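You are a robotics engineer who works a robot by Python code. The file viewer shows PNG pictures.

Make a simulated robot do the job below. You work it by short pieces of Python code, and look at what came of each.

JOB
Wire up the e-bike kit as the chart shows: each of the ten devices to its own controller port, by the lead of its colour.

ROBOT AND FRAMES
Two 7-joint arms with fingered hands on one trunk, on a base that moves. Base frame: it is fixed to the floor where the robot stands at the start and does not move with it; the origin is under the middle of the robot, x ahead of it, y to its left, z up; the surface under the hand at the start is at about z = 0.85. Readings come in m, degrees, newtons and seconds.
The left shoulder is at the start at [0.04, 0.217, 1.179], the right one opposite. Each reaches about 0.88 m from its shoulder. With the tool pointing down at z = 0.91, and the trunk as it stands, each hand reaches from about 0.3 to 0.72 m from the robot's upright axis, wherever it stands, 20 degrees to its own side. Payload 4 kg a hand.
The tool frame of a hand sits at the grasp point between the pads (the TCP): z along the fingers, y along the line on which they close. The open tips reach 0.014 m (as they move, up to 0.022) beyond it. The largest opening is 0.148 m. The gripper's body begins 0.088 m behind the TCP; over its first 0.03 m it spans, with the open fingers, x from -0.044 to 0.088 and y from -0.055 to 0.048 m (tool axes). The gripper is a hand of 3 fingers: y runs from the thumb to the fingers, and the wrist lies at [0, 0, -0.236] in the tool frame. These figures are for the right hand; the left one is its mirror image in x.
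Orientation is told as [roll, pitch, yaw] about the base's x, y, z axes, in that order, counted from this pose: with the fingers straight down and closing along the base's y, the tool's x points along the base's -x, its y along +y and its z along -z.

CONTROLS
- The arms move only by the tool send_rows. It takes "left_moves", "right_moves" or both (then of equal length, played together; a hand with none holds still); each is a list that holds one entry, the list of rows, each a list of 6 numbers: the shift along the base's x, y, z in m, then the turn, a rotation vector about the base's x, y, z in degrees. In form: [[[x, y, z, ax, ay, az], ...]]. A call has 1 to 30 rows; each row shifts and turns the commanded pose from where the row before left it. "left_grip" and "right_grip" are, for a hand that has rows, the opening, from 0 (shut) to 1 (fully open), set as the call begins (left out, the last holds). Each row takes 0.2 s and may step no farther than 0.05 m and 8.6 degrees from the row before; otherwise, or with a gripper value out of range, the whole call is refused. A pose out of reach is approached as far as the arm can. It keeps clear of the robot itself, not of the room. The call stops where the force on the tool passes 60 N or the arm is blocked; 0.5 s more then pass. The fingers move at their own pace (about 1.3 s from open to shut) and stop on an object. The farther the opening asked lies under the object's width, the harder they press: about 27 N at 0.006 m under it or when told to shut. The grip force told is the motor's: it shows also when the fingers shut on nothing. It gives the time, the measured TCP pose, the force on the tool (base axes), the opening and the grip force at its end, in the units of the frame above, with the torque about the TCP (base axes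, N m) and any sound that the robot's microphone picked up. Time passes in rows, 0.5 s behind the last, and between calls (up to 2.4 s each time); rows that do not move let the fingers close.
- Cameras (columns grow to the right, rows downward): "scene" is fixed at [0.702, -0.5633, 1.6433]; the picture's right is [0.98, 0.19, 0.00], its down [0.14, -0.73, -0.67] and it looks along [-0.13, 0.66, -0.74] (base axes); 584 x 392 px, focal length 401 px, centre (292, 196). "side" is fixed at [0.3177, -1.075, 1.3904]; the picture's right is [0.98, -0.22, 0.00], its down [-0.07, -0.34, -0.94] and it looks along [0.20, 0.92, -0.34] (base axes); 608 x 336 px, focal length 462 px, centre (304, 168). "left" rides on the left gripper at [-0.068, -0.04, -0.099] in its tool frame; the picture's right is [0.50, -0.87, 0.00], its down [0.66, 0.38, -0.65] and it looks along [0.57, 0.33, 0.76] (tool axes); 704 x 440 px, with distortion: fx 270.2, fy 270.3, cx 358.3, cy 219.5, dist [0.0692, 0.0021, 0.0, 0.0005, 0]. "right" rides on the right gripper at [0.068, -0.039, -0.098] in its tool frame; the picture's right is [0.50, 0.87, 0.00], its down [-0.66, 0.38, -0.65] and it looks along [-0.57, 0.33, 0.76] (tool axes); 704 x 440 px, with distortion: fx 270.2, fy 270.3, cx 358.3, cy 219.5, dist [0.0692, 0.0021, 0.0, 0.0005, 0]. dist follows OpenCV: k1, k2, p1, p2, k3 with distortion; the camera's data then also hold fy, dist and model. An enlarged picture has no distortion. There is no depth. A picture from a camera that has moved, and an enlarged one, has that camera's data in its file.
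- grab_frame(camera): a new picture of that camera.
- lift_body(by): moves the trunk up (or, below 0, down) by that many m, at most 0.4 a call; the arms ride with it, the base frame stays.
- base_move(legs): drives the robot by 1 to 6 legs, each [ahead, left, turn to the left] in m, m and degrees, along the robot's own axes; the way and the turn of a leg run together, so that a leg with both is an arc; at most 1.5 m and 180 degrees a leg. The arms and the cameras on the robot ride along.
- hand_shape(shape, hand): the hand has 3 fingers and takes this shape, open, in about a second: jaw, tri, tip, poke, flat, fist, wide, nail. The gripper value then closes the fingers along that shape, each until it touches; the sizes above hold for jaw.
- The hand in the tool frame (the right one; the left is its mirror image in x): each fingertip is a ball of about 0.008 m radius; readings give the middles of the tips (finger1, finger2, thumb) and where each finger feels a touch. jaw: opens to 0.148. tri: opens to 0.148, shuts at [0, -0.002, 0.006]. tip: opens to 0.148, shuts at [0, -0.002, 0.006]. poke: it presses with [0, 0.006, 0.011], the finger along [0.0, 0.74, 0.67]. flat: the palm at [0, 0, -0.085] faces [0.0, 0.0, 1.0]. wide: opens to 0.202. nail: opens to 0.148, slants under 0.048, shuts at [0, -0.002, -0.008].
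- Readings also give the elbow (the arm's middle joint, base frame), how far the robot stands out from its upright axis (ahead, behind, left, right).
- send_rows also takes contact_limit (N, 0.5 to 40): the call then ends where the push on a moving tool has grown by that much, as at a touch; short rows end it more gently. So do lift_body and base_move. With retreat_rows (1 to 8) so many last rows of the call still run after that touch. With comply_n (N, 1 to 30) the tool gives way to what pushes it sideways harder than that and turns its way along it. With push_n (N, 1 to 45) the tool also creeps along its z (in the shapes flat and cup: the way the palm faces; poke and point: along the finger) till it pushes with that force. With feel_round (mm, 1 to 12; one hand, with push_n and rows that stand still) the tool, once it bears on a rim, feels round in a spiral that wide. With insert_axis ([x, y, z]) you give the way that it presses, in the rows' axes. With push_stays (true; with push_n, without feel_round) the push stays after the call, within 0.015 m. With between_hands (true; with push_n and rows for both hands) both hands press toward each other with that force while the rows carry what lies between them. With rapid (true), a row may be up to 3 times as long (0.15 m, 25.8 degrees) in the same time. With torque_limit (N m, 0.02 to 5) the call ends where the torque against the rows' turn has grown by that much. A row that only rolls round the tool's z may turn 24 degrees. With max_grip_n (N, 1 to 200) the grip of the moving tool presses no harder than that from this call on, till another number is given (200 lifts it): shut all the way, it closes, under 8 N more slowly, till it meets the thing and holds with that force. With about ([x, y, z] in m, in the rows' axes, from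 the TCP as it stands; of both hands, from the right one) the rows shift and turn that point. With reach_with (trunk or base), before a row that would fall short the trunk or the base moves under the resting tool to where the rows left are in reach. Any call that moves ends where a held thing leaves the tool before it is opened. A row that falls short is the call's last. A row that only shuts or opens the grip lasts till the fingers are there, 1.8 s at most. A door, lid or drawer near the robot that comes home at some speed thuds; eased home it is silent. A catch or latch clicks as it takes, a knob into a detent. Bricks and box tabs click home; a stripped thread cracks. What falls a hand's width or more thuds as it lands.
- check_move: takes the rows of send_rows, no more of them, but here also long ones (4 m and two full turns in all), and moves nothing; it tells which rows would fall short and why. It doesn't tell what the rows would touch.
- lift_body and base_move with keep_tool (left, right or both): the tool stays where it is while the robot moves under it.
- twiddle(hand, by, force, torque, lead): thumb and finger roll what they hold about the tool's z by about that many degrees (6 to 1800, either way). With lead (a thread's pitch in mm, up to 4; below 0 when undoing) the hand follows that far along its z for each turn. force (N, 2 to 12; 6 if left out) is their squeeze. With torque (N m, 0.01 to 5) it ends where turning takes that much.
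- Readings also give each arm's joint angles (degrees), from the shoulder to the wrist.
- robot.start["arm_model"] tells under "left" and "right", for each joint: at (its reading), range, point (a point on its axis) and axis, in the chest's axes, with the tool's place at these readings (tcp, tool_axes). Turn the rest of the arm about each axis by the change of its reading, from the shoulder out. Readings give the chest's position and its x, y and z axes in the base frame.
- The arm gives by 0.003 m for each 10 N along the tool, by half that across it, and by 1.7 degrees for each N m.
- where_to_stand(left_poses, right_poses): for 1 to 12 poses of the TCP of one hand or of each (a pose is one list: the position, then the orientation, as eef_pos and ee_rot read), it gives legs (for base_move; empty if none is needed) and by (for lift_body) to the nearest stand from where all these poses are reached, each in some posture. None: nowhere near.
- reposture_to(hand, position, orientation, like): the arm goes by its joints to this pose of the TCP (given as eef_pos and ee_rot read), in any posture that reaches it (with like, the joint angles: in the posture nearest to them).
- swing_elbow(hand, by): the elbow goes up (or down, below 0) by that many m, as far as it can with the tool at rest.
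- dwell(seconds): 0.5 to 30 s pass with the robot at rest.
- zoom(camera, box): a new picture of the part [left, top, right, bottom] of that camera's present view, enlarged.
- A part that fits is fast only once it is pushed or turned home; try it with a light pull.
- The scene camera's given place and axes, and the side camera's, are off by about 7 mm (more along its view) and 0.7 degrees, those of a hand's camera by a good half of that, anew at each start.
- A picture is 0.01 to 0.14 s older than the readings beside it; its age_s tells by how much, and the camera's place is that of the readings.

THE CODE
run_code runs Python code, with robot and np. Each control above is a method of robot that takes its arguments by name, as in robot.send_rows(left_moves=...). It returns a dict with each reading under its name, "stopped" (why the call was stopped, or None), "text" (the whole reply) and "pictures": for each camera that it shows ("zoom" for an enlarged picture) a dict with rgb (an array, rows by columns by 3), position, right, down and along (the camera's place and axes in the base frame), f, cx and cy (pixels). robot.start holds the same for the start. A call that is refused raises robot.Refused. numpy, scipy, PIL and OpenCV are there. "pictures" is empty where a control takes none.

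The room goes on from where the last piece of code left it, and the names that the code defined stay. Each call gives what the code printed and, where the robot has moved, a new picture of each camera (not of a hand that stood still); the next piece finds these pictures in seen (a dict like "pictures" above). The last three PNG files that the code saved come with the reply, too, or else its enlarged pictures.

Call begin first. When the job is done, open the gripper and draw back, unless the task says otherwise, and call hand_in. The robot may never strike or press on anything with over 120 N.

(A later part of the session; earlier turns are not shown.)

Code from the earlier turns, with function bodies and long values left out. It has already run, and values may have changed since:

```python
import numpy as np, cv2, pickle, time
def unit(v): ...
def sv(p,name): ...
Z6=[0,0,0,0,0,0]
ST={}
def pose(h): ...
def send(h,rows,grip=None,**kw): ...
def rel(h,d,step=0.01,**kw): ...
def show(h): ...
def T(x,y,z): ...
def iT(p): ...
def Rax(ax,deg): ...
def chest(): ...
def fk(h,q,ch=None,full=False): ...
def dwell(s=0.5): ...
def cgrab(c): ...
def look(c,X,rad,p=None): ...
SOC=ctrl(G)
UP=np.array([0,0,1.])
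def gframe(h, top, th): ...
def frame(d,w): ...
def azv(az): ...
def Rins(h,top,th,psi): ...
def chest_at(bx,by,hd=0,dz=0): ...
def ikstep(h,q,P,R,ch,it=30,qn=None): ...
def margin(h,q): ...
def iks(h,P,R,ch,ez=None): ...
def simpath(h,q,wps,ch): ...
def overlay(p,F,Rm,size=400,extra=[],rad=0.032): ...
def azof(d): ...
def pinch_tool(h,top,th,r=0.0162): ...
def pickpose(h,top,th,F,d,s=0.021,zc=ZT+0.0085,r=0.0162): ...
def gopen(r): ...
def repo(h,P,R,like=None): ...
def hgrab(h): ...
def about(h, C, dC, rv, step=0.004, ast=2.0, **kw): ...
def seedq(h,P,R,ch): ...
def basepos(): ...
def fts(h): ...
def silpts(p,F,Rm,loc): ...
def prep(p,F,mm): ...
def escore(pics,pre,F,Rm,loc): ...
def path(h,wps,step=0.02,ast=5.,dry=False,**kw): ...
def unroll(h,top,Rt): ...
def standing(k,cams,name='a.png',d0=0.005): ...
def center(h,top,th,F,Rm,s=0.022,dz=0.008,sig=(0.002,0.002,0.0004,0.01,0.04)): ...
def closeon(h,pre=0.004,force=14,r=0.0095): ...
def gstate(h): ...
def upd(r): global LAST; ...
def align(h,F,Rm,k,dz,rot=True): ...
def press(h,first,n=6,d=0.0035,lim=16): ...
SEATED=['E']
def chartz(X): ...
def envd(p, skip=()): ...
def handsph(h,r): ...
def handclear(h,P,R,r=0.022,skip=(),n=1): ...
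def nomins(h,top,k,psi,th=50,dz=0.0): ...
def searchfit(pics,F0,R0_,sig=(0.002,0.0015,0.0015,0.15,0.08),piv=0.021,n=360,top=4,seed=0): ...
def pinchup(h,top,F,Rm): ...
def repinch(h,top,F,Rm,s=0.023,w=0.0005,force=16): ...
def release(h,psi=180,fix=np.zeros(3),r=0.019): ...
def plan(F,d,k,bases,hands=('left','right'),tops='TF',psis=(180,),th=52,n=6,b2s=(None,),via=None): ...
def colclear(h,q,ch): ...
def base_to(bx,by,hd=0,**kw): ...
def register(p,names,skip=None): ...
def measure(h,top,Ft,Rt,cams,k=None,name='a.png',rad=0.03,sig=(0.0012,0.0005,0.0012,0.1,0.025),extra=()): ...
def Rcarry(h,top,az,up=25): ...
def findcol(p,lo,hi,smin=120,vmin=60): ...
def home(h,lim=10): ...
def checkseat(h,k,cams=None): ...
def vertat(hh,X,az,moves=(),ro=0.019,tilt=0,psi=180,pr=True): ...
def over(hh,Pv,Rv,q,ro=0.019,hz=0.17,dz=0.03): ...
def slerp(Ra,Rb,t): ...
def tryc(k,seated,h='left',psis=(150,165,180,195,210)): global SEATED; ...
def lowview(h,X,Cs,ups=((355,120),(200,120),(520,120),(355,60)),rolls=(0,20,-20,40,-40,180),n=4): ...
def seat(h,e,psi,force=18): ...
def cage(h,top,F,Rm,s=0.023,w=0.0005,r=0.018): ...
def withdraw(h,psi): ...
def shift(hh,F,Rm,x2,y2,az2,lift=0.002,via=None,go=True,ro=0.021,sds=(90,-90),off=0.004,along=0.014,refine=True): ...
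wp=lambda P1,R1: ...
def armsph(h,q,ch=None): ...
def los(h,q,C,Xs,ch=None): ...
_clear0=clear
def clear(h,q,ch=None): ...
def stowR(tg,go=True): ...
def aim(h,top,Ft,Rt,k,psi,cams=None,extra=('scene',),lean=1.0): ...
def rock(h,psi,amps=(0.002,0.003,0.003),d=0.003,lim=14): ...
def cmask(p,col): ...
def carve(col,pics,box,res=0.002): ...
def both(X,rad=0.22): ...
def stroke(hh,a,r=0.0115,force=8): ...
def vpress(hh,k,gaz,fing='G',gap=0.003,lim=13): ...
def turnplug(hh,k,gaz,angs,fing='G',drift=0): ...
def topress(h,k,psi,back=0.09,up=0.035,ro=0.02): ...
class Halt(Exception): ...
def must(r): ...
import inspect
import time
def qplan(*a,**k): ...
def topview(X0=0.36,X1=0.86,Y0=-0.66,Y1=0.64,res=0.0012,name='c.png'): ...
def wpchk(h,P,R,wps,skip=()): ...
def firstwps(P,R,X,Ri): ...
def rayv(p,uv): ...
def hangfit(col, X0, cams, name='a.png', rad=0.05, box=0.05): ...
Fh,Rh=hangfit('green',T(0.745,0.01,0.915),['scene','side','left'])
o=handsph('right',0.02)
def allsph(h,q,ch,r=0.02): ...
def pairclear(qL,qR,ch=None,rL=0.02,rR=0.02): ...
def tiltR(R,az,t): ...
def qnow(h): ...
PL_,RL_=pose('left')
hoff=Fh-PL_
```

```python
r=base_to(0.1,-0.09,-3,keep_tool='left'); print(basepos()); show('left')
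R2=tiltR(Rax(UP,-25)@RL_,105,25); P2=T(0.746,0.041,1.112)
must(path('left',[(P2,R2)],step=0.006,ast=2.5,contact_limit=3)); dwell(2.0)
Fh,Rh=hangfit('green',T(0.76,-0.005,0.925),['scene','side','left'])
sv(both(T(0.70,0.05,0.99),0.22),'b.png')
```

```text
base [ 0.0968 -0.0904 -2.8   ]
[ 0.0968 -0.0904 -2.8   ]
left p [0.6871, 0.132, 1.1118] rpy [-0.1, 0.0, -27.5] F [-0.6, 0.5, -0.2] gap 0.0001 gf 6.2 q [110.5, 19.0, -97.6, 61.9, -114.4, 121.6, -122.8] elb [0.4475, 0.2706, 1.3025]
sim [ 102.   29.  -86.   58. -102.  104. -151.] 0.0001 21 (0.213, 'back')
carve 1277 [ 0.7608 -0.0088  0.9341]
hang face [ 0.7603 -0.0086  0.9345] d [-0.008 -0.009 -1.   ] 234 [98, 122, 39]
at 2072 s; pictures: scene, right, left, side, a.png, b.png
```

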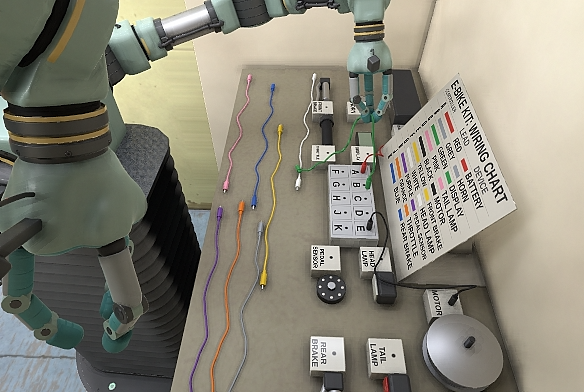

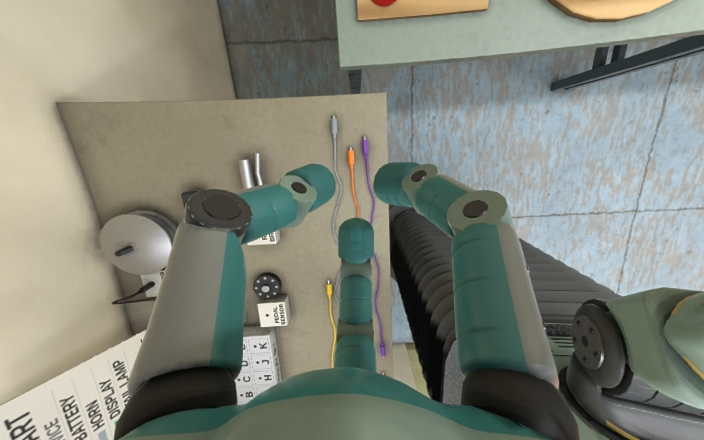

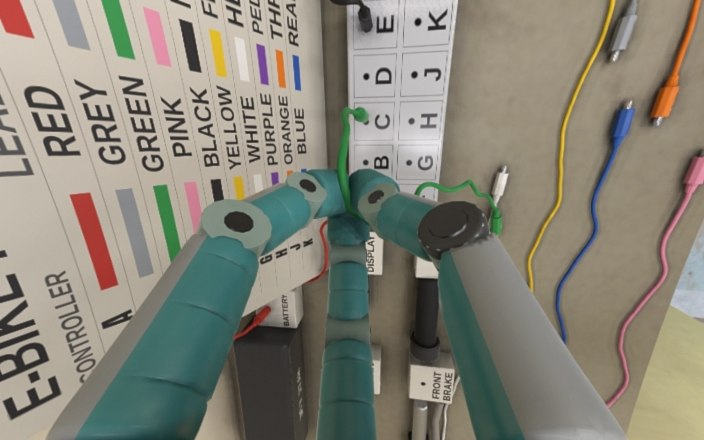

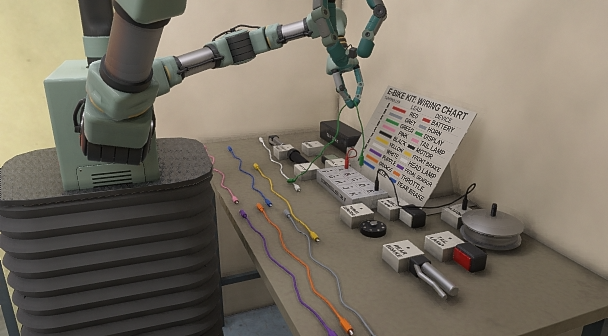

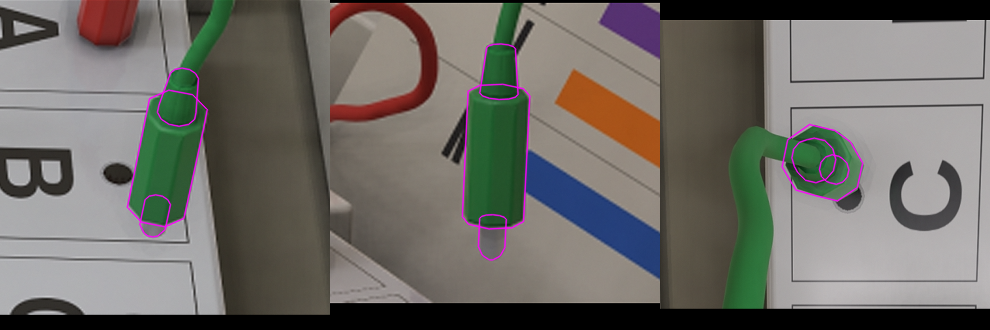

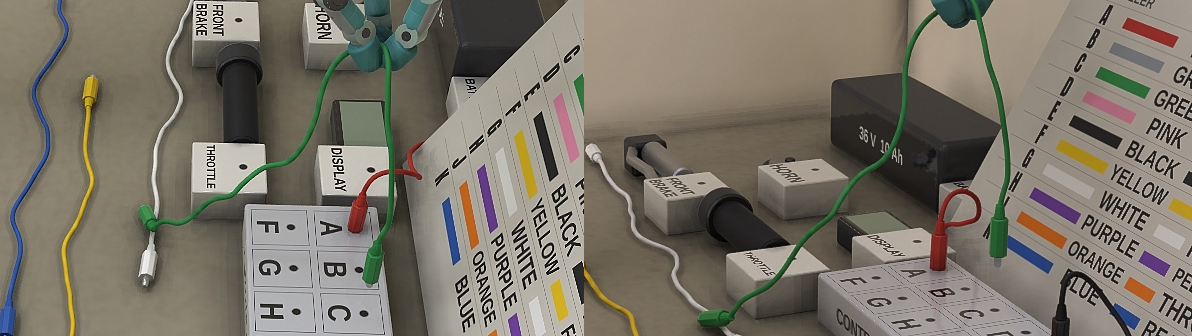

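```python
def grabpose(h,F,psi,s=0.022,w=0.0,th_=52):
    R=Rins(h,'T',th_,psi); return F+s*UP+w*azv(psi)-R@pinch_tool(h,'T',th_),R
def oth(h): return 'left' if h=='right' else 'right'
def pc(h,q,r=0.028,ro=0.008):
    return pairclear(q,qnow('right'),rL=r,rR=ro) if h=='left' else pairclear(qnow('left'),q,rL=ro,rR=r)
h='right'; psi=203; k='C'
Pg,Rg=grabpose(h,Fh,psi); q=seedq(h,Pg,Rg,chest())
SIDE=cgrab('side')['position']; SCENE=cgrab('scene')['position']
print(q.round(0),clear(h,q),pc(h,q),'los',los(h,q,SIDE,[Fh]),[round(float(np.linalg.norm(np.cross(p-Fh,unit(SIDE-Fh)))-r),3) for p,r,n in allsph(h,q,chest())[:8]])
P0=Pg+0.17*azv(psi)+0.10*UP; q0,e_=ikstep(h,q,P0,Rg,chest()); print(q0.round(0),clear(h,q0),pc(h,q0))
send(h,[Z6],grip=gopen(0.028)); must(repo(h,P0,Rg,q0))
must(path(h,[(Pg+0.07*azv(psi)+0.01*UP,Rg),(Pg+0.035*azv(psi),Rg)],step=0.012,contact_limit=3)); dwell()
Fh,Rh=hangfit('green',Fh,['right','side','left'])
```

```text
[  91.    2. -100.   74. -136.   67. -140.] (0.156, 'cableE') (0.059, 'Tk1', 'palm') los -0.014 [0.334, 0.232, 0.135, 0.041, 0.083, 0.095, 0.108, 0.121]
[ 109.   18.  -99.  119. -138.   83. -121.] (0.312, 'table') (0.128, 'Tk2', 'f1k2')
sim [  97.    6. -107.   86. -136.   64. -128.] 0.0 23 (0.176, 'cableE')
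carve 210 [ 0.7583 -0.006   0.9442]
hang face [ 0.7579 -0.0046  0.9424] d [-0.196  0.04  -0.98 ] 117 [62, 51, 38]
at 2085 s; pictures: scene, right, side, a.png
```

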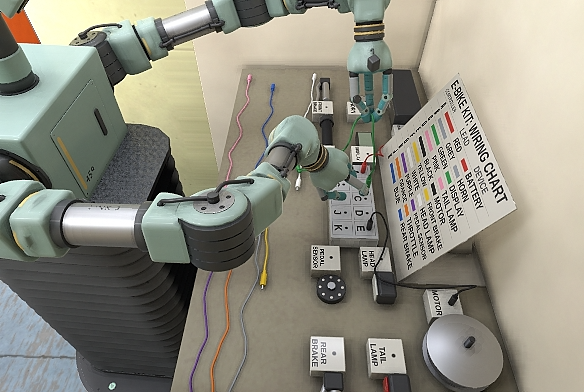

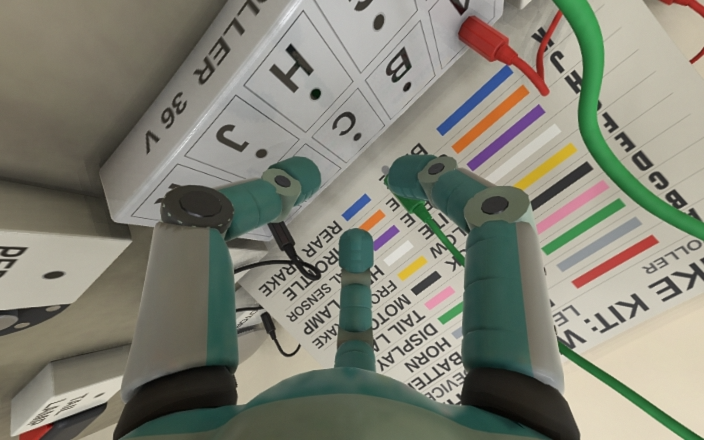

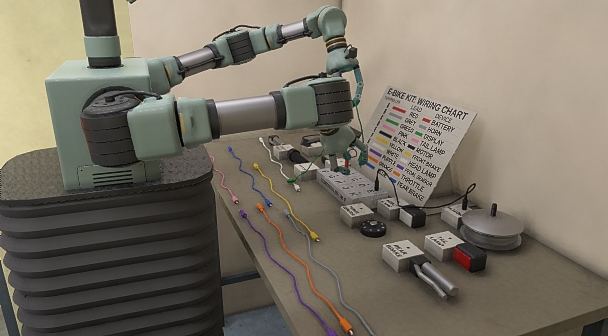

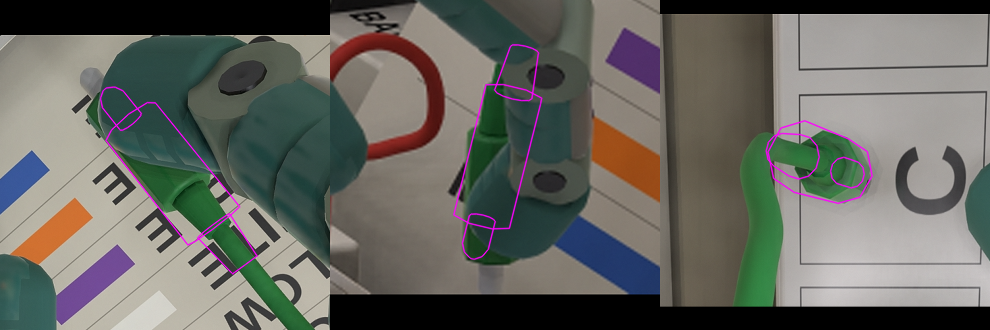

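```python
def refit(cams,F0,name='a.png',sig=(0.0015,0.0015,0.0015,0.03,0.03),R0=None,rad=0.045):
    pics=[look(c,F0+0.015*UP,rad) for c in cams]
    F,Rm,xx,sc,n=searchfit(pics,F0,frame(-UP,azv(180)) if R0 is None else R0,sig=sig,piv=0.015,n=300,top=4)
    print('face',iT(F),'d',iT(Rm[:,0]).round(3),round(sc),n)
    sv(np.hstack([overlay(p,F,Rm,330,rad=0.035) for p in pics]),name); return F,Rm
Fh=T(0.7603,-0.0086,0.9345)
must(path(h,[(Pg+0.008*azv(psi),Rg)],step=0.005,contact_limit=3)); dwell()
Fh,Rh=refit(['right','side','left'],Fh)
p,Pc,Rc=hgrab(h); print('pinch-plug',iT(Pc+Rc@pinch_tool(h,'T',52)-Fh)*1000, 'Pc-P',iT(Pc-pose(h)[0])*1000)
```

```text
sim [  95.    3. -105.   78. -133.   63. -135.] 0.0 26 (0.161, 'cableE')
face [ 0.7601 -0.0054  0.9342] d [ 0.004  0.013 -1.   ] 190 [95, 111, 22]
pinch-plug [-6.1096 -8.7126 20.7106] Pc-P [ 0.731  -1.0198  0.4009]
at 2088 s; pictures: scene, right, side, a.png
```

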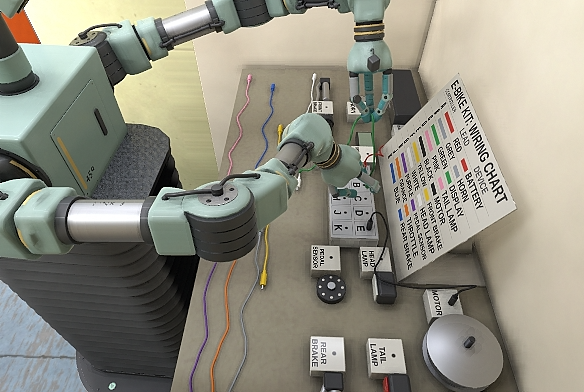

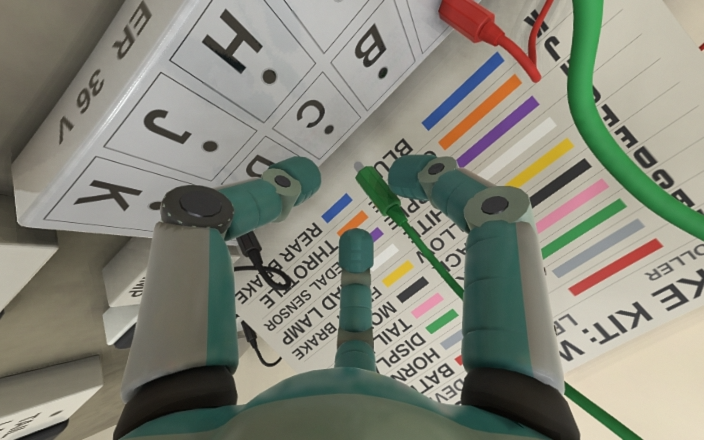

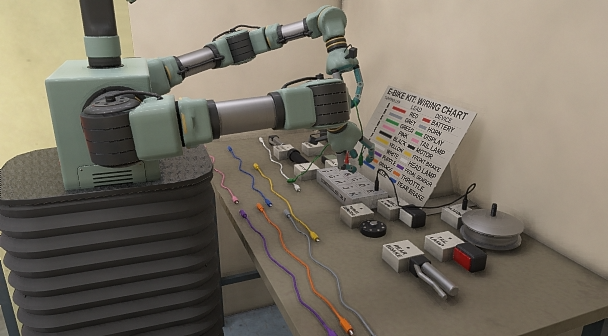

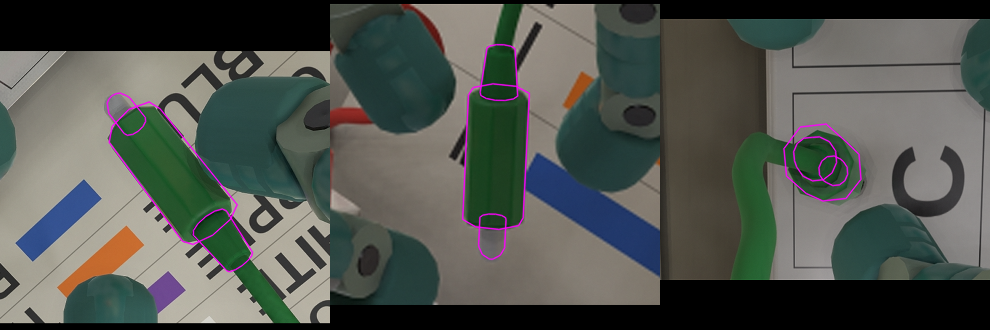

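```python
def centerhang(h,Fh,psi,cams,s=0.022,w=0.0):
    for it in range(3):
        p,Pc,Rc=hgrab(h); e=Fh+s*UP+w*azv(psi)-(Pc+Rc@pinch_tool(h,'T',52)); print('e',(iT(e)*1000).round(1))
        if np.linalg.norm(e)<0.0012 or it==2: break
        must(rel(h,e,step=0.004)); send(h,[Z6],grip=gopen(0.022)); dwell()
        Fh,Rh=refit(cams,Fh,sig=(0.001,0.001,0.001,0.02,0.02))
    return Fh
Fh=centerhang(h,Fh,psi,['right','side'])
rr=send(h,[Z6]*6,grip=gopen(0.0095),max_grip_n=14); gstate(h)
F,Rm=refit(['right','side'],Fh,sig=(0.002,0.002,0.002,0.12,0.08),name='b.png')
p,Pc,Rc=hgrab(h); print('pinch-plug',iT(Pc+Rc@pinch_tool(h,'T',52)-F)*1000)
```

```text
e [6.1 8.7 1.3]
face [ 0.7607 -0.0042  0.933 ] d [-0.     0.007 -1.   ] 197 [110, 99]
e [ 1.2 -0.3 -0.3]
face [ 0.76   -0.0054  0.9337] d [ 0.002  0.007 -1.   ] 191 [119, 94]
e [-0.3 -0.2 -0.4]
2093.7 gf 14.0 gap 0.0115 [[0.0114, 0.0038, 0.005], [-0.0117, 0.0045, 0.0051], [-0.0003, -0.0095, 0.0028]] [[0.0065, 0.0035, 0.0053], [-0.0068, 0.0042, 0.005], [0.0004, -0.0041, 0.0073]]
face [ 0.7576 -0.0072  0.9336] d [-0.012  0.039 -0.999] 69 [42, 48]
pinch-plug [ 2.7874  1.8497 22.5454]
at 2094 s; pictures: scene, right, side, a.png, b.png
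```

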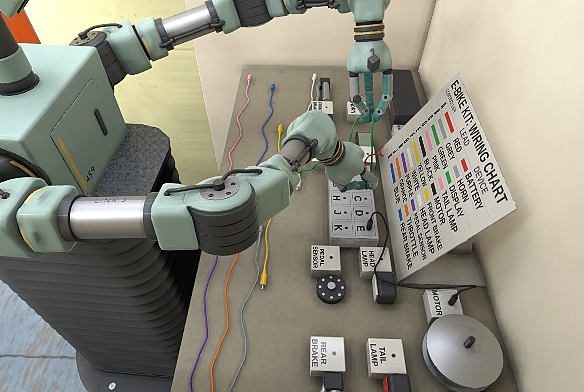

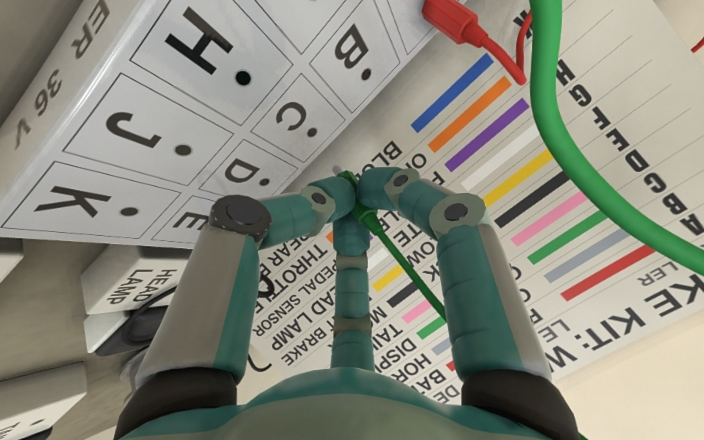

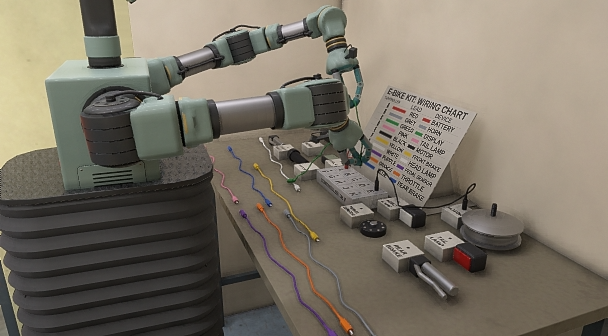

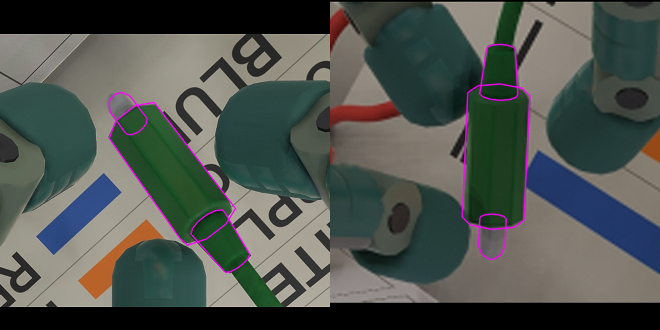

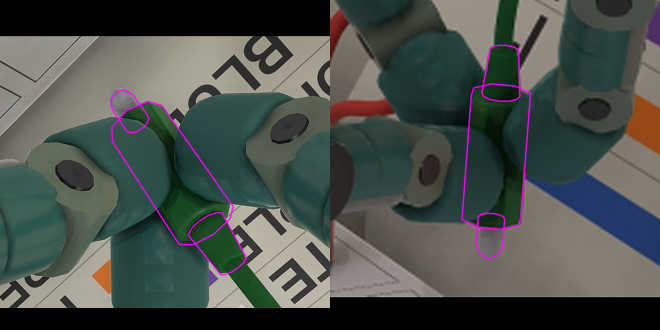

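```python
def send2(rows,**kw):
    n=max(len(v) for v in rows.values()); a={hh+'_moves':[[[float(x) for x in r_] for r_ in v]+[Z6]*(n-len(v))] for hh,v in rows.items()}
    r=upd(robot.send_rows(**a,**kw))
    if r['stopped']: print('STOPPED',r['stopped'])
    return r
def lin(d,n): return [[float(v) for v in np.array(d)/n]+[0,0,0]]*n
p,Pc,Rc=hgrab(h); Ft=Rc.T@(F-Pc); Rt=unroll(h,'T',Rc.T@Rm)
d=SOC[k]+0.022*UP-F
must(send2({h:lin(d,3)+[Z6],oth(h):lin(SOC[k]-F-0.004*UP,4)}))
e,Ft,Rt=aim(h,'T',Ft+0.002*Rt[:,2],Rt,k,psi,extra=()); print('e',iT(e)*1000)
```

```text
2095.8 d [-0.006  0.021 -1.   ] x [-0.2  1.1 -0.3 -0.  -0.5] score 71 [41, 50] | theta 52 pinch [-20.7  -0.5  -0.1] | tip-hole [ 0.1  1.6 13.4] [(4, [0.3, 0.3, 0.5]), (4, [0.0, 0.2, 0.5])]
2096.5 d [ 0.015  0.008 -1.   ] x [ 0.1  1.2  0.1 -0.  -0.6] score 74 [32, 57] | theta 52 pinch [-20.7  -0.2   0.2] | tip-hole [-0.5  0.2  7.7] [(4, [0.2, 1.6, -0.4]), (2, [-0.0, 0.1, 0.4])]
2097.3 d [ 0.016  0.023 -1.   ] x [ 0.3  1.2  0.2  0.5 -1.6] score 70 [45, 52] | theta 53 pinch [-20.9  -0.1   0.2] | tip-hole [0.6 0.5 3.5] [(3, [0.3, 1.2, 0.9]), (2, [-0.0, 0.1, 0.5])]
e [-0.5048 -0.4169 -3.6638]
at 2097 s; pictures: scene, right, left, side, a.png
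```

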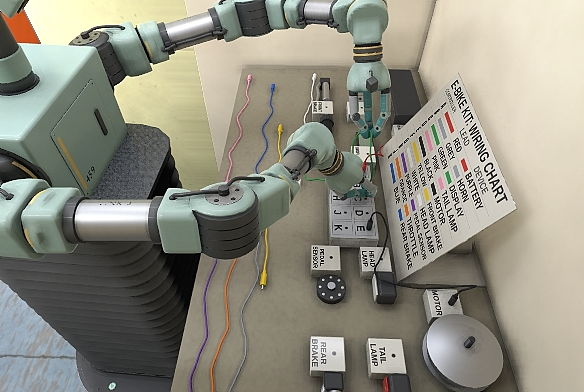

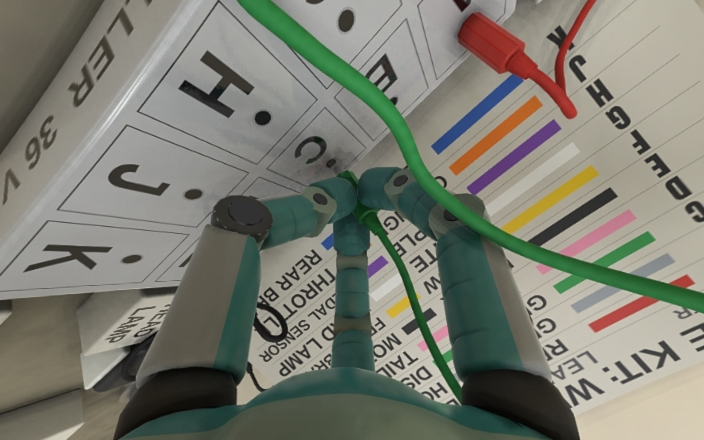

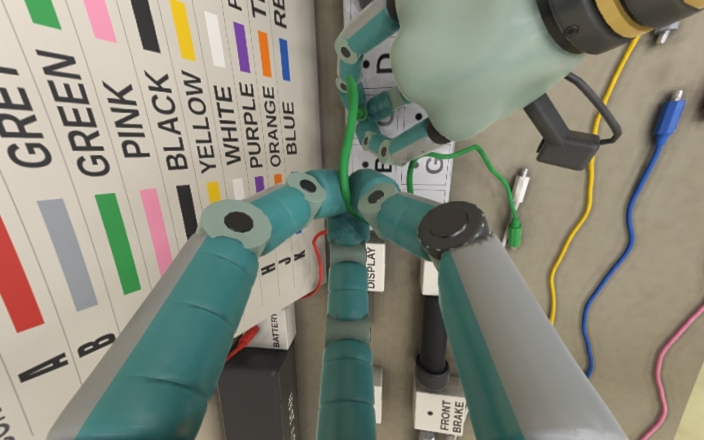

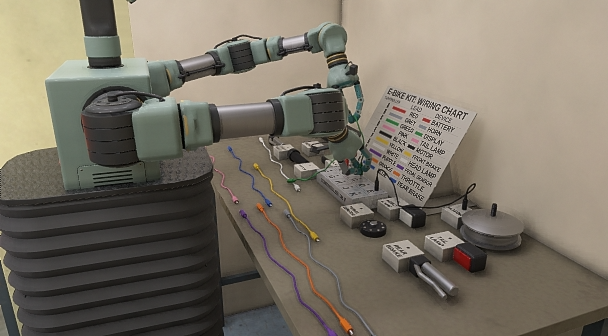

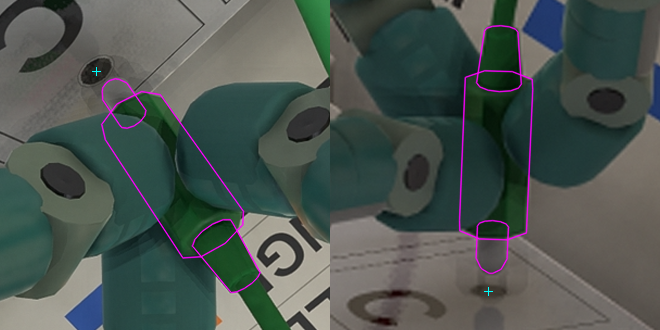

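```python
res=seat(h,e,psi); print(res)
if res=='snap': home(h)
F,Rm=standing(k,[h,'side'],d0=0.001 if res=='snap' else 0.005)
```

```text
2098.8 [ 0.7547 -0.009   0.9202] F [-0.6  0.3  3.6] gf 13.7 [[0.0055, 0.0041, 0.0063], [-0.0063, 0.0047, 0.0045], [0.0008, -0.0031, 0.006]]
2099.5 [ 0.7552 -0.0087  0.9189] F [-0.5 -1.4  4.3] gf 18.1 [[0.0056, 0.0039, 0.0061], [-0.0074, 0.0049, 0.0056], [0.0003, -0.003, 0.0071]]
2100.4 [ 0.7551 -0.0079  0.9173] F [-2.5 -1.   6.8] gf 18.3 [[0.006, 0.0052, 0.0056], [-0.0069, 0.0049, 0.0047], [0.0006, -0.0035, 0.0082]]
rock 2102.7 [ 0.7546 -0.0061  0.916 ] F [-2.8 -0.   8.7] [[0.0048, 0.0044, 0.0095], [-0.0063, 0.004, 0.009], [0.0, -0.0024, 0.0073]]
rock 2105.2 [ 0.7559 -0.0076  0.9136] F [-1.2 -1.9 12.9] [[0.0045, 0.0055, 0.0101], [-0.0065, 0.0055, 0.0096], [-0.0003, -0.0017, 0.0071]]
rock 2107.6 [ 0.7559 -0.0076  0.9133] F [-3.  -1.  11.5] [[0.0049, 0.0046, 0.0108], [-0.0055, 0.0045, 0.0099], [0.0002, -0.0025, 0.0066]]
end
reg [[-0.1, 0.8, -0.4], [-0.1, 0.2, 0.3]]
C face-hole mm [0.7 0.2 4.1] d [-0.167 -0.065 -0.984] 71 [48, 54]
at 2108 s; pictures: scene, right, side, a.png
```

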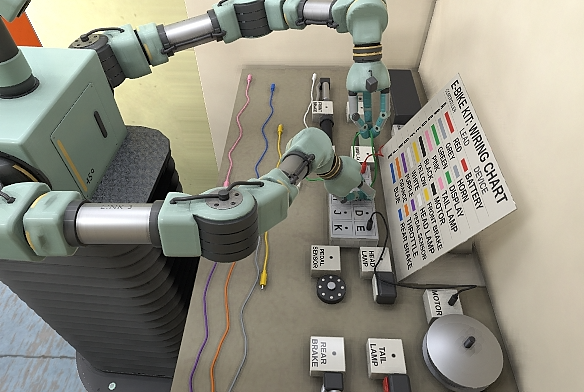

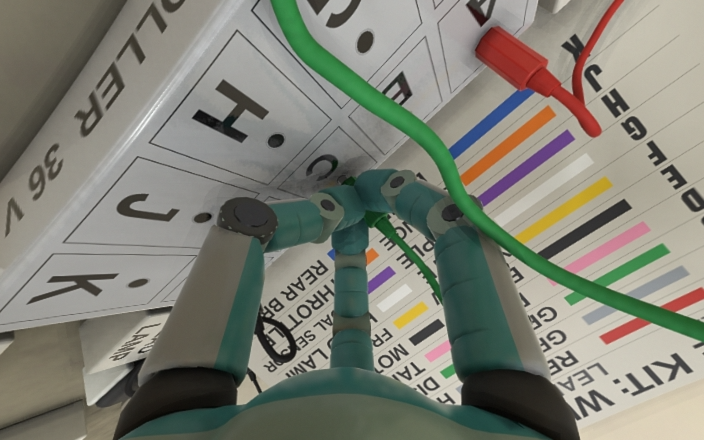

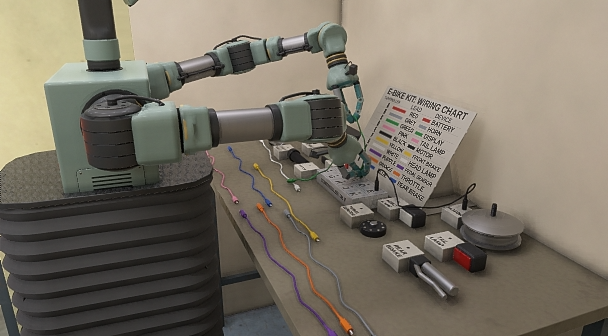

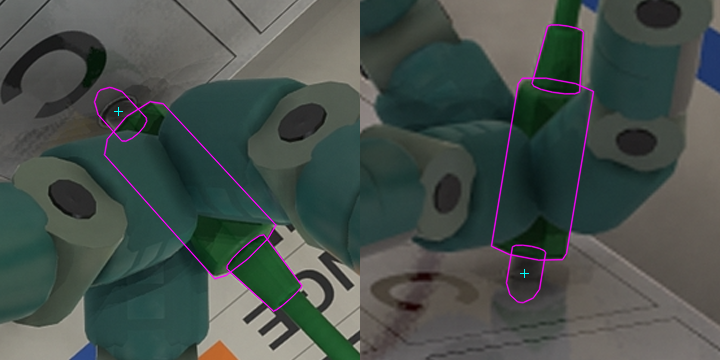

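```python
Rup=frame(-UP,azv(psi)); F5=SOC[k]+0.005*UP
rr=send(h,[[0,0,0.002,0,0,0]]*2); print(iT(rr[h+'_force']))
cage(h,'T',F5,Rup,s=0.023,w=-0.003,r=0.018); dwell()
F,Rm=standing(k,[h,'side'],name='b.png')
repinch(h,'T',F5,Rup,s=0.023,w=-0.003,force=16)
F,Rm=standing(k,[h,'side'])
```

```text
[-1.6302  0.5679  4.9   ]
move [4.6 0.6 7.5]
[ 0.   0.3 -0.7] None [[0.0158, 0.0103, 0.0061], [-0.0159, 0.0089, 0.0064], [-0.0004, -0.0174, 0.0062]]
reg [[0.5, 0.6, 0.2], [-0.1, 0.2, 0.3]]
C face-hole mm [0.2 0.1 4.6] d [-0.096 -0.022 -0.995] 148 [81, 74]
move [-0.6  0.5  1.7]
2113.9 gf 16.3 gap 0.0104 [[0.0119, 0.0056, 0.0059], [-0.011, 0.0061, 0.0057], [0.0002, -0.0128, 0.005]] [[0.006, 0.0054, 0.0049], [-0.0057, 0.005, 0.0048], [-0.0004, -0.0099, 0.0088]]
[-1.5702 -0.6878  0.1   ]
reg [[0.4, 0.3, 0.3], [-0.1, 0.2, 0.3]]
C face-hole mm [ 0.  -0.1  4.8] d [-0.063  0.005 -0.998] 84 [49, 49]
at 2114 s; pictures: scene, right, side, b.png, a.png
```

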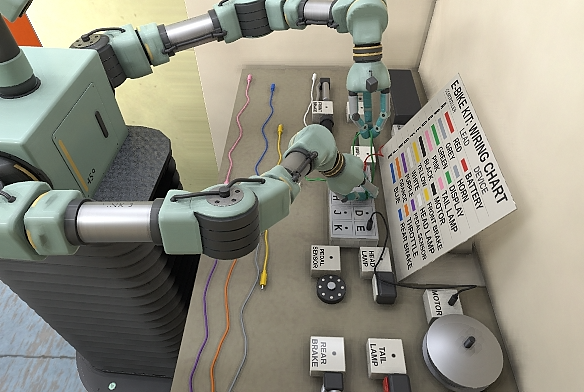

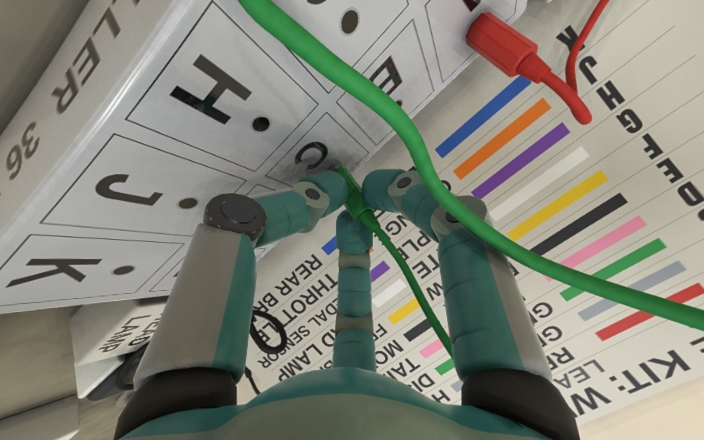

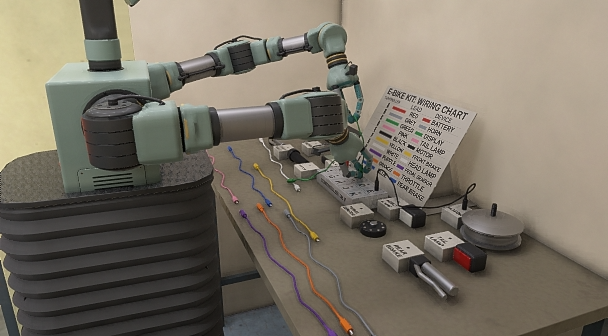

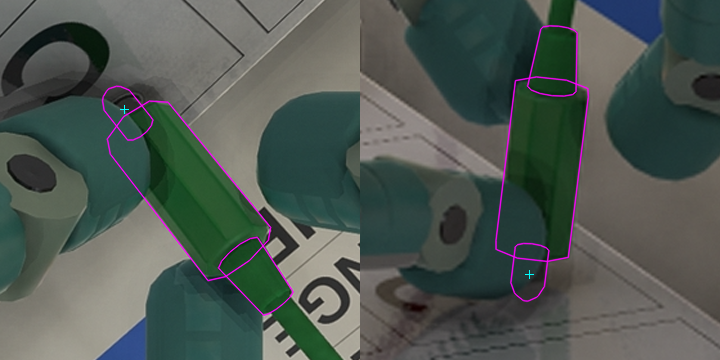

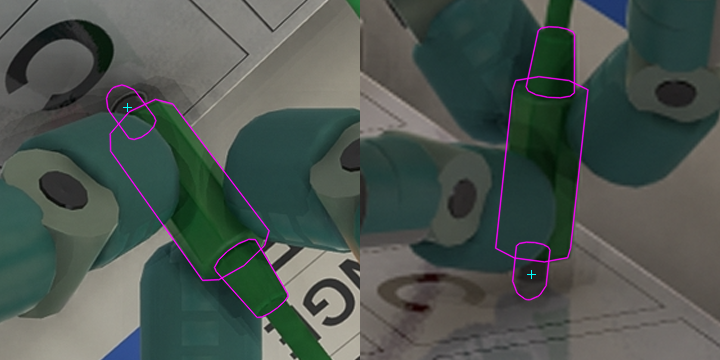

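```python
lean=Rm[:,0]*np.array([1,1,0])
res=press(h,lean*0.028,n=5,lim=15); print(res)
if res=='snap': home(h)
F,Rm=standing(k,[h,'side'],d0=0.001 if res=='snap' else 0.005)
```

```text
2114.6 [ 0.7569 -0.0071  0.9196] F [-0.9 -1.4  2.2] gf 15.6 [[0.0057, 0.0049, 0.0047], [-0.0058, 0.0051, 0.0052], [-0.0005, -0.0093, 0.0094]]
2115.4 [ 0.7568 -0.0063  0.9184] F [-1.8 -1.8  9. ] gf 15.8 [[0.0058, 0.0055, 0.0049], [-0.0063, 0.0061, 0.0046], [-0.0003, -0.008, 0.0077]]
2116.1 [ 0.7573 -0.0061  0.9174] F [-2.9 -1.8 11.6] gf 15.8 [[0.0056, 0.0069, 0.0051], [-0.0063, 0.0056, 0.0051], [0.0002, -0.0085, 0.0091]]
  >> heard: snap
2116.9 [ 0.7564 -0.0066  0.9132] F [-6.  -3.3 13.6] gf 15.7 [[0.0057, 0.007, 0.0052], [-0.0059, 0.0063, 0.0055], [-0.0002, -0.0075, 0.0087]]
snap
home [ 0.7565 -0.0071  0.9122] [-6.4 -3.3 15.6] True
reg [[1.0, 0.4, 0.8], [-0.1, 0.2, 0.3]]
C face-hole mm [-0.4 -0.2 -0.3] d [-0.02  -0.008 -1.   ] 65 [41, 46]
at 2118 s; pictures: scene, right, side, a.png
```

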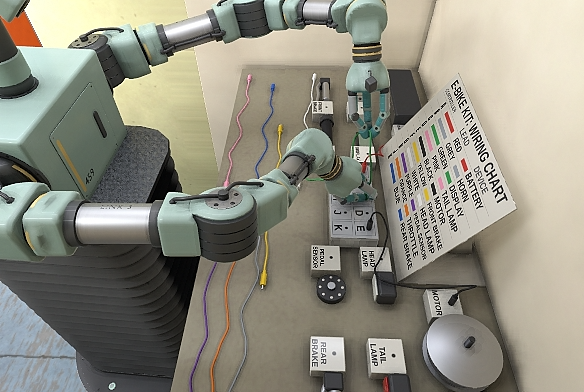

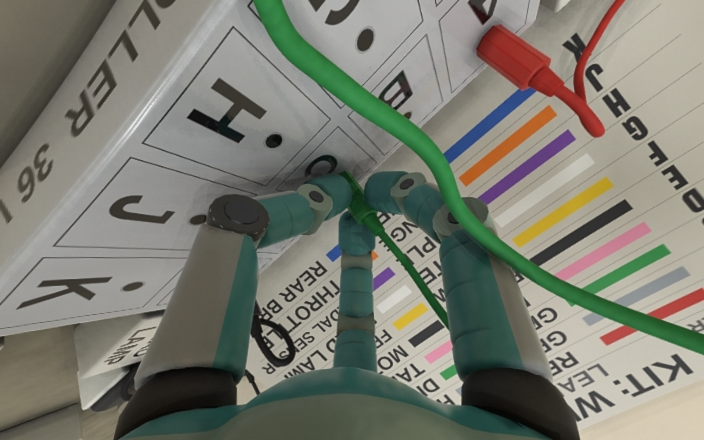

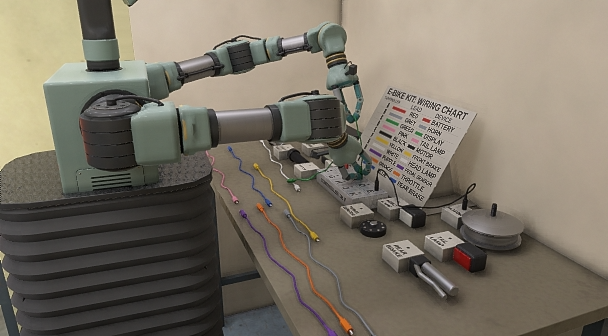

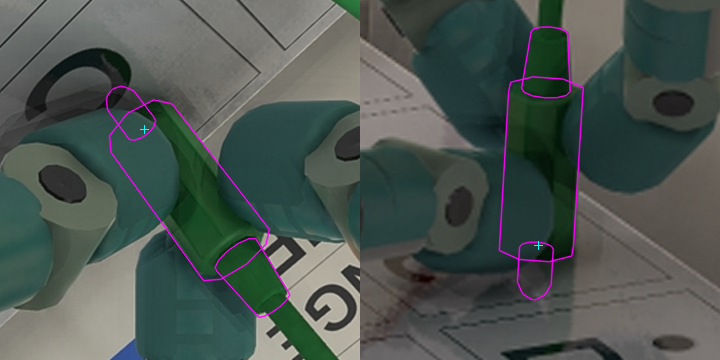

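```python
release(h,psi,fix=0.001*azv(psi),r=0.024)
checkseat(h,k,[h,'side']); SEATED.append('C')
sv(both(T(0.72,0.04,0.97),0.17),'b.png')
```

```text
unloaded [-0.6 -1.3  4.5]
[0.7 0.7 4.9] [None, None, [0.0057, -0.0251, 0.015]]
C face-hole mm [-0.3 -0.1 -0.2] d [ 0.011  0.007 -1.   ] 187 [107, 98]
at 2123 s; pictures: scene, right, side, a.png, b.png
```

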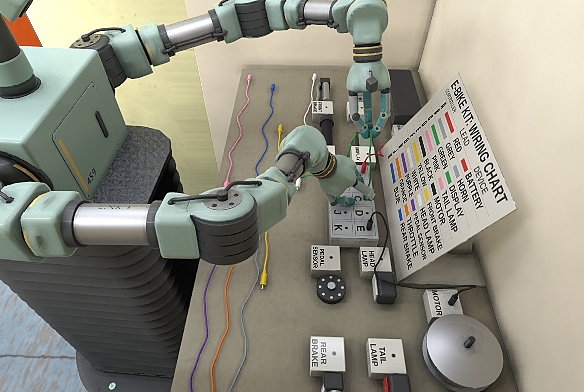

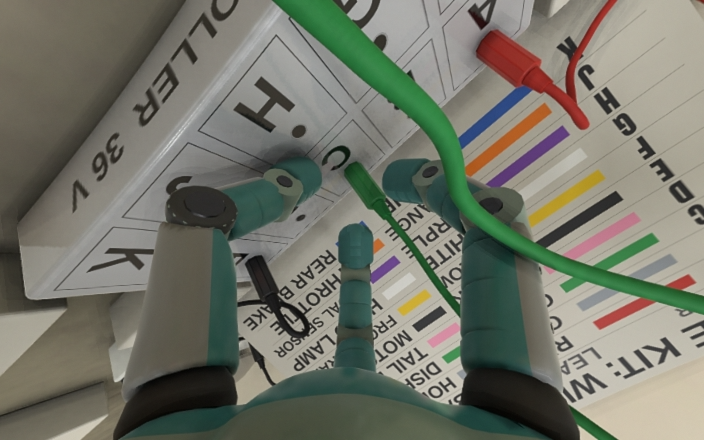

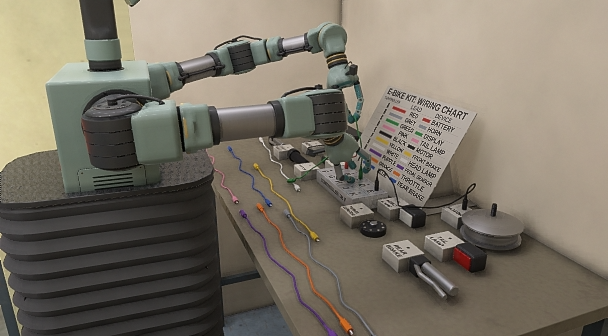

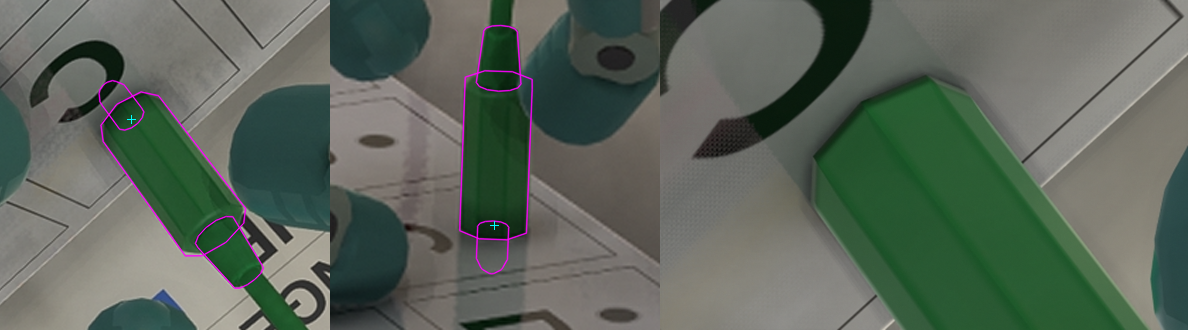

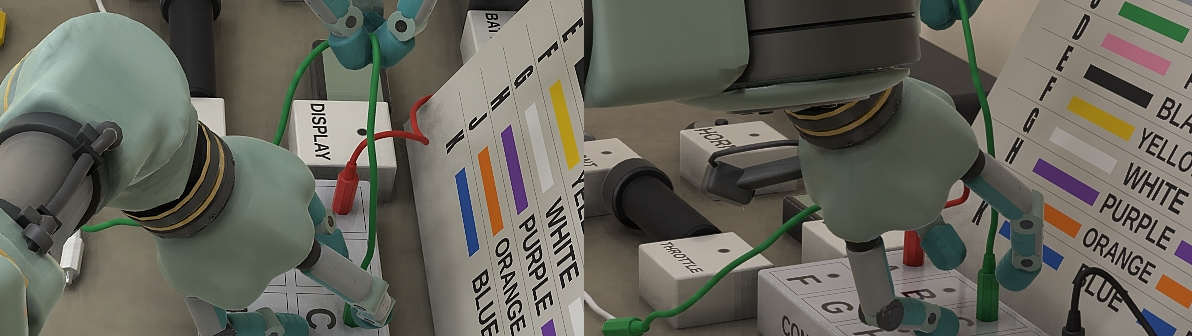

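```python
must(rel(h,0.06*azv(psi)+0.025*UP,step=0.008,contact_limit=2.5))
must(rel(h,0.08*azv(psi+20)+0.08*UP,step=0.015,contact_limit=3)); dwell()
zs=look('scene',T(0.69,0.08,0.95),0.2); zd=look('side',T(0.69,0.08,0.95),0.2)
sv(np.hstack([zs['rgb'][28:364],zd['rgb']]),'a.png'); show('left')
```

```text
left p [0.7324, 0.1612, 1.0666] rpy [-6.0, -24.3, -51.4] F [0.4, 0.4, -0.6] gap 0.0001 gf 6.0 q [98.2, 30.9, -83.6, 62.3, -103.7, 100.1, -147.2] elb [0.429, 0.3426, 1.224]
at 2132 s; pictures: scene, right, side, a.png
```

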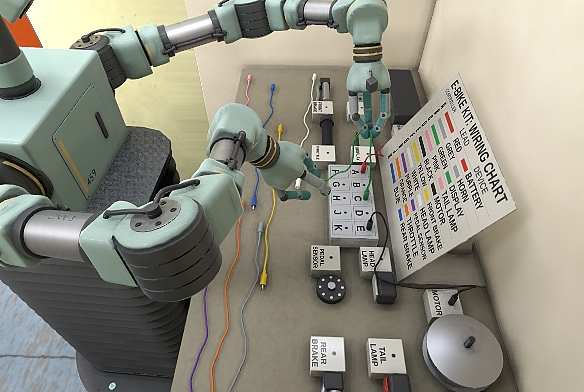

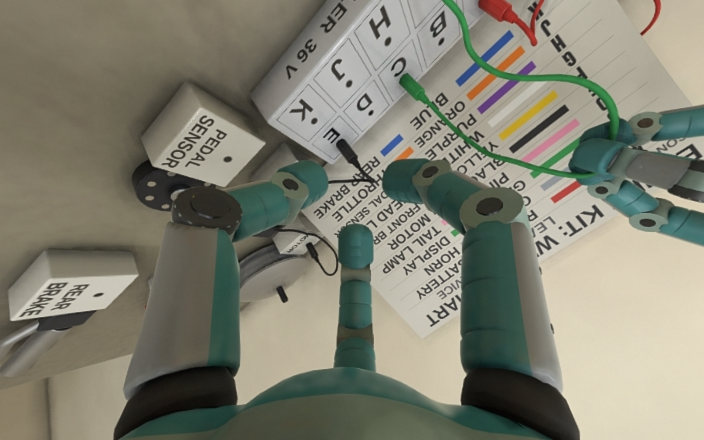

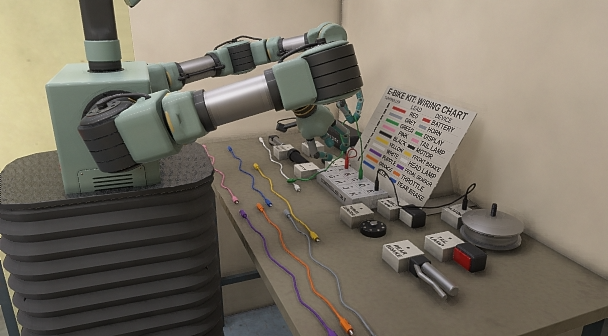

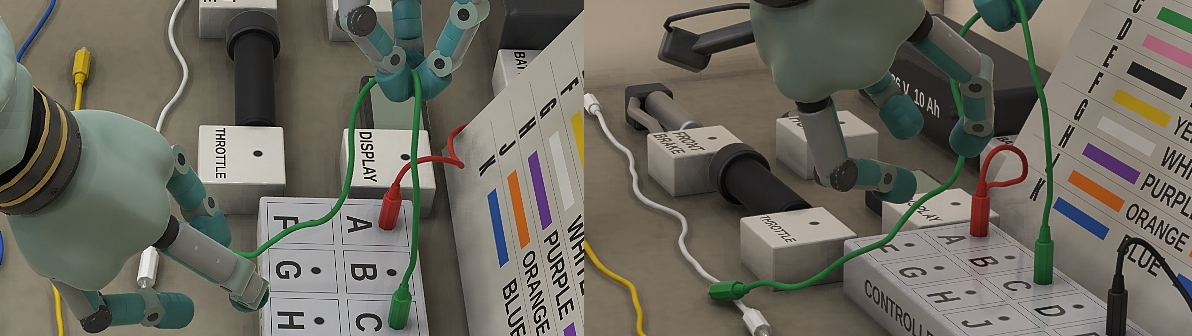

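```python
def cageR(hc,cabaz,tilt,az):
    # tool x along the cable (azimuth cabaz), body leaning toward az
    R=np.stack([azv(cabaz),np.cross(-UP,azv(cabaz)),-UP],1); return tiltR(R,az,tilt)
def losall(qs,C,X,ch):
    d=unit(X-C); b=(9,'')
    for hh_,q in qs.items():
        for p,r,n in allsph(hh_,q,ch,0.013):
            if n.endswith('tip'): continue
            v=p-C; b=min(b,(round(float(np.linalg.norm(v-d*np.clip(v@d,0,np.linalg.norm(X-C)))-r),3),hh_[0]+n))
    return b
def duo(k,hi,bases,psis,Pc,cabs,tilts,azs,n=6,dzs=(0,),qc0=None):
    hc=oth(hi); out=[]
    for b in bases:
      for dz in dzs:
        ch=chest_at(*b,dz); ins=[]; cg=[]
        for psi in psis:
            X,Ri=nomins(hi,'T',k,psi,52); q=seedq(hi,X,Ri,ch)
            if q is None: continue
            c=clear(hi,q,ch)
            if c[0]>0.03 and margin(hi,q)>8: ins.append((psi,q,c,handclear(hi,X+0.004*UP,Ri,0.022)))
        if not ins: continue
        for ca in cabs:
            for t in tilts:
                for az in azs:
                    R=cageR(hc,ca,t,az); q=seedq(hc,Pc,R,ch) if qc0 is None else ikstep(hc,qc0,Pc,R,ch,60)[0]
                    if q is None or np.linalg.norm(fk(hc,q,ch)[0]-Pc)>0.002: continue
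                    c=clear(hc,q,ch)
                    if c[0]>0.03 and margin(hc,q)>8: cg.append((ca,t,az,q,c))
        for psi,q,c,hcl in ins:
            for ca,t,az,q2,c2 in cg:
                pcl=pairclear(q,q2,ch,0.022,0.008) if hi=='left' else pairclear(q2,q,ch,0.008,0.022)
                ls=losall({hi:q,hc:q2},SIDE,SOC[k]+0.003*UP,ch)
                sc=min(margin(hi,q),margin(hc,q2),25)+min(pcl[0],0.07)*300+min(ls[0],0.01)*500+min(hcl[0],0.004)*1000
                out.append((round(sc,1),b,dz,psi,(ca,t,az),q.astype(int).tolist(),q2.astype(int).tolist(),c,c2,pcl,ls,hcl))
    out.sort(key=lambda t:-t[0]); seen_=set()
    for o in out:
        if (o[1],o[2],o[3]) in seen_: continue
        seen_.add((o[1],o[2],o[3])); print(*o)
        if len(seen_)>=n: break
    return out
t0=time.time()
o=duo('DISP','right',[(0.1,by,hd) for by in (-0.05,0.03,0.1) for hd in (0,10,20)],(185,200),T(0.775,0.21,1.125),(90,),(25,40),(110,150),qc0=qnow('left'))
print(time.time()-t0)
```

```text
45.0 (0.1, 0.1, 0) 0 200 (90, 40, 150) [93, 3, -114, 71, -129, 53, -128] [100, 31, -84, 82, -119, 76, -147] (0.106, 'cableA') (0.068, 'wall') (0.049, 'cam', 'arm') (0.017, 'rTk1') (0.0007, 'Ttip', 'DISP')
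38.2 (0.1, 0.1, 0) 0 185 (90, 40, 150) [88, 0, -105, 67, -143, 72, -122] [100, 31, -84, 82, -119, 76, -147] (0.12, 'cableA') (0.068, 'wall') (0.04, 'cam', 'arm') (0.021, 'rf2k1') (0.0007, 'Ttip', 'DISP')
37.8 (0.1, 0.1, 10) 0 200 (90, 40, 150) [95, 16, -117, 83, -136, 57, -118] [99, 16, -83, 70, -115, 74, -154] (0.106, 'cableA') (0.094, 'wall') (0.049, 'cam', 'arm') (0.017, 'rTk1') (0.0007, 'Ttip', 'DISP')
36.4 (0.1, 0.03, 0) 0 200 (90, 40, 150) [83, -5, -95, 58, -142, 66, -142] [99, 39, -83, 82, -115, 76, -155] (0.106, 'cableA') (0.097, 'wall') (0.049, 'cam', 'arm') (0.017, 'rTk1') (0.0007, 'Ttip', 'DISP')
35.1 (0.1, 0.1, 10) 0 185 (90, 40, 150) [97, 10, -119, 80, -138, 67, -106] [99, 16, -83, 70, -115, 74, -154] (0.12, 'cableA') (0.094, 'wall') (0.04, 'cam', 'arm') (0.021, 'rf2k1') (0.0007, 'Ttip', 'DISP')
29.5 (0.1, 0.03, 10) 0 200 (90, 40, 150) [94, 6, -116, 72, -132, 58, -120] [98, 23, -82, 70, -112, 75, -162] (0.106, 'cableA') (0.124, 'wall') (0.049, 'cam', 'arm') (0.017, 'rTk1') (0.0007, 'Ttip', 'DISP')
2.8547351360321045
at 2132 s; pictures: none, as the robot has not moved
```

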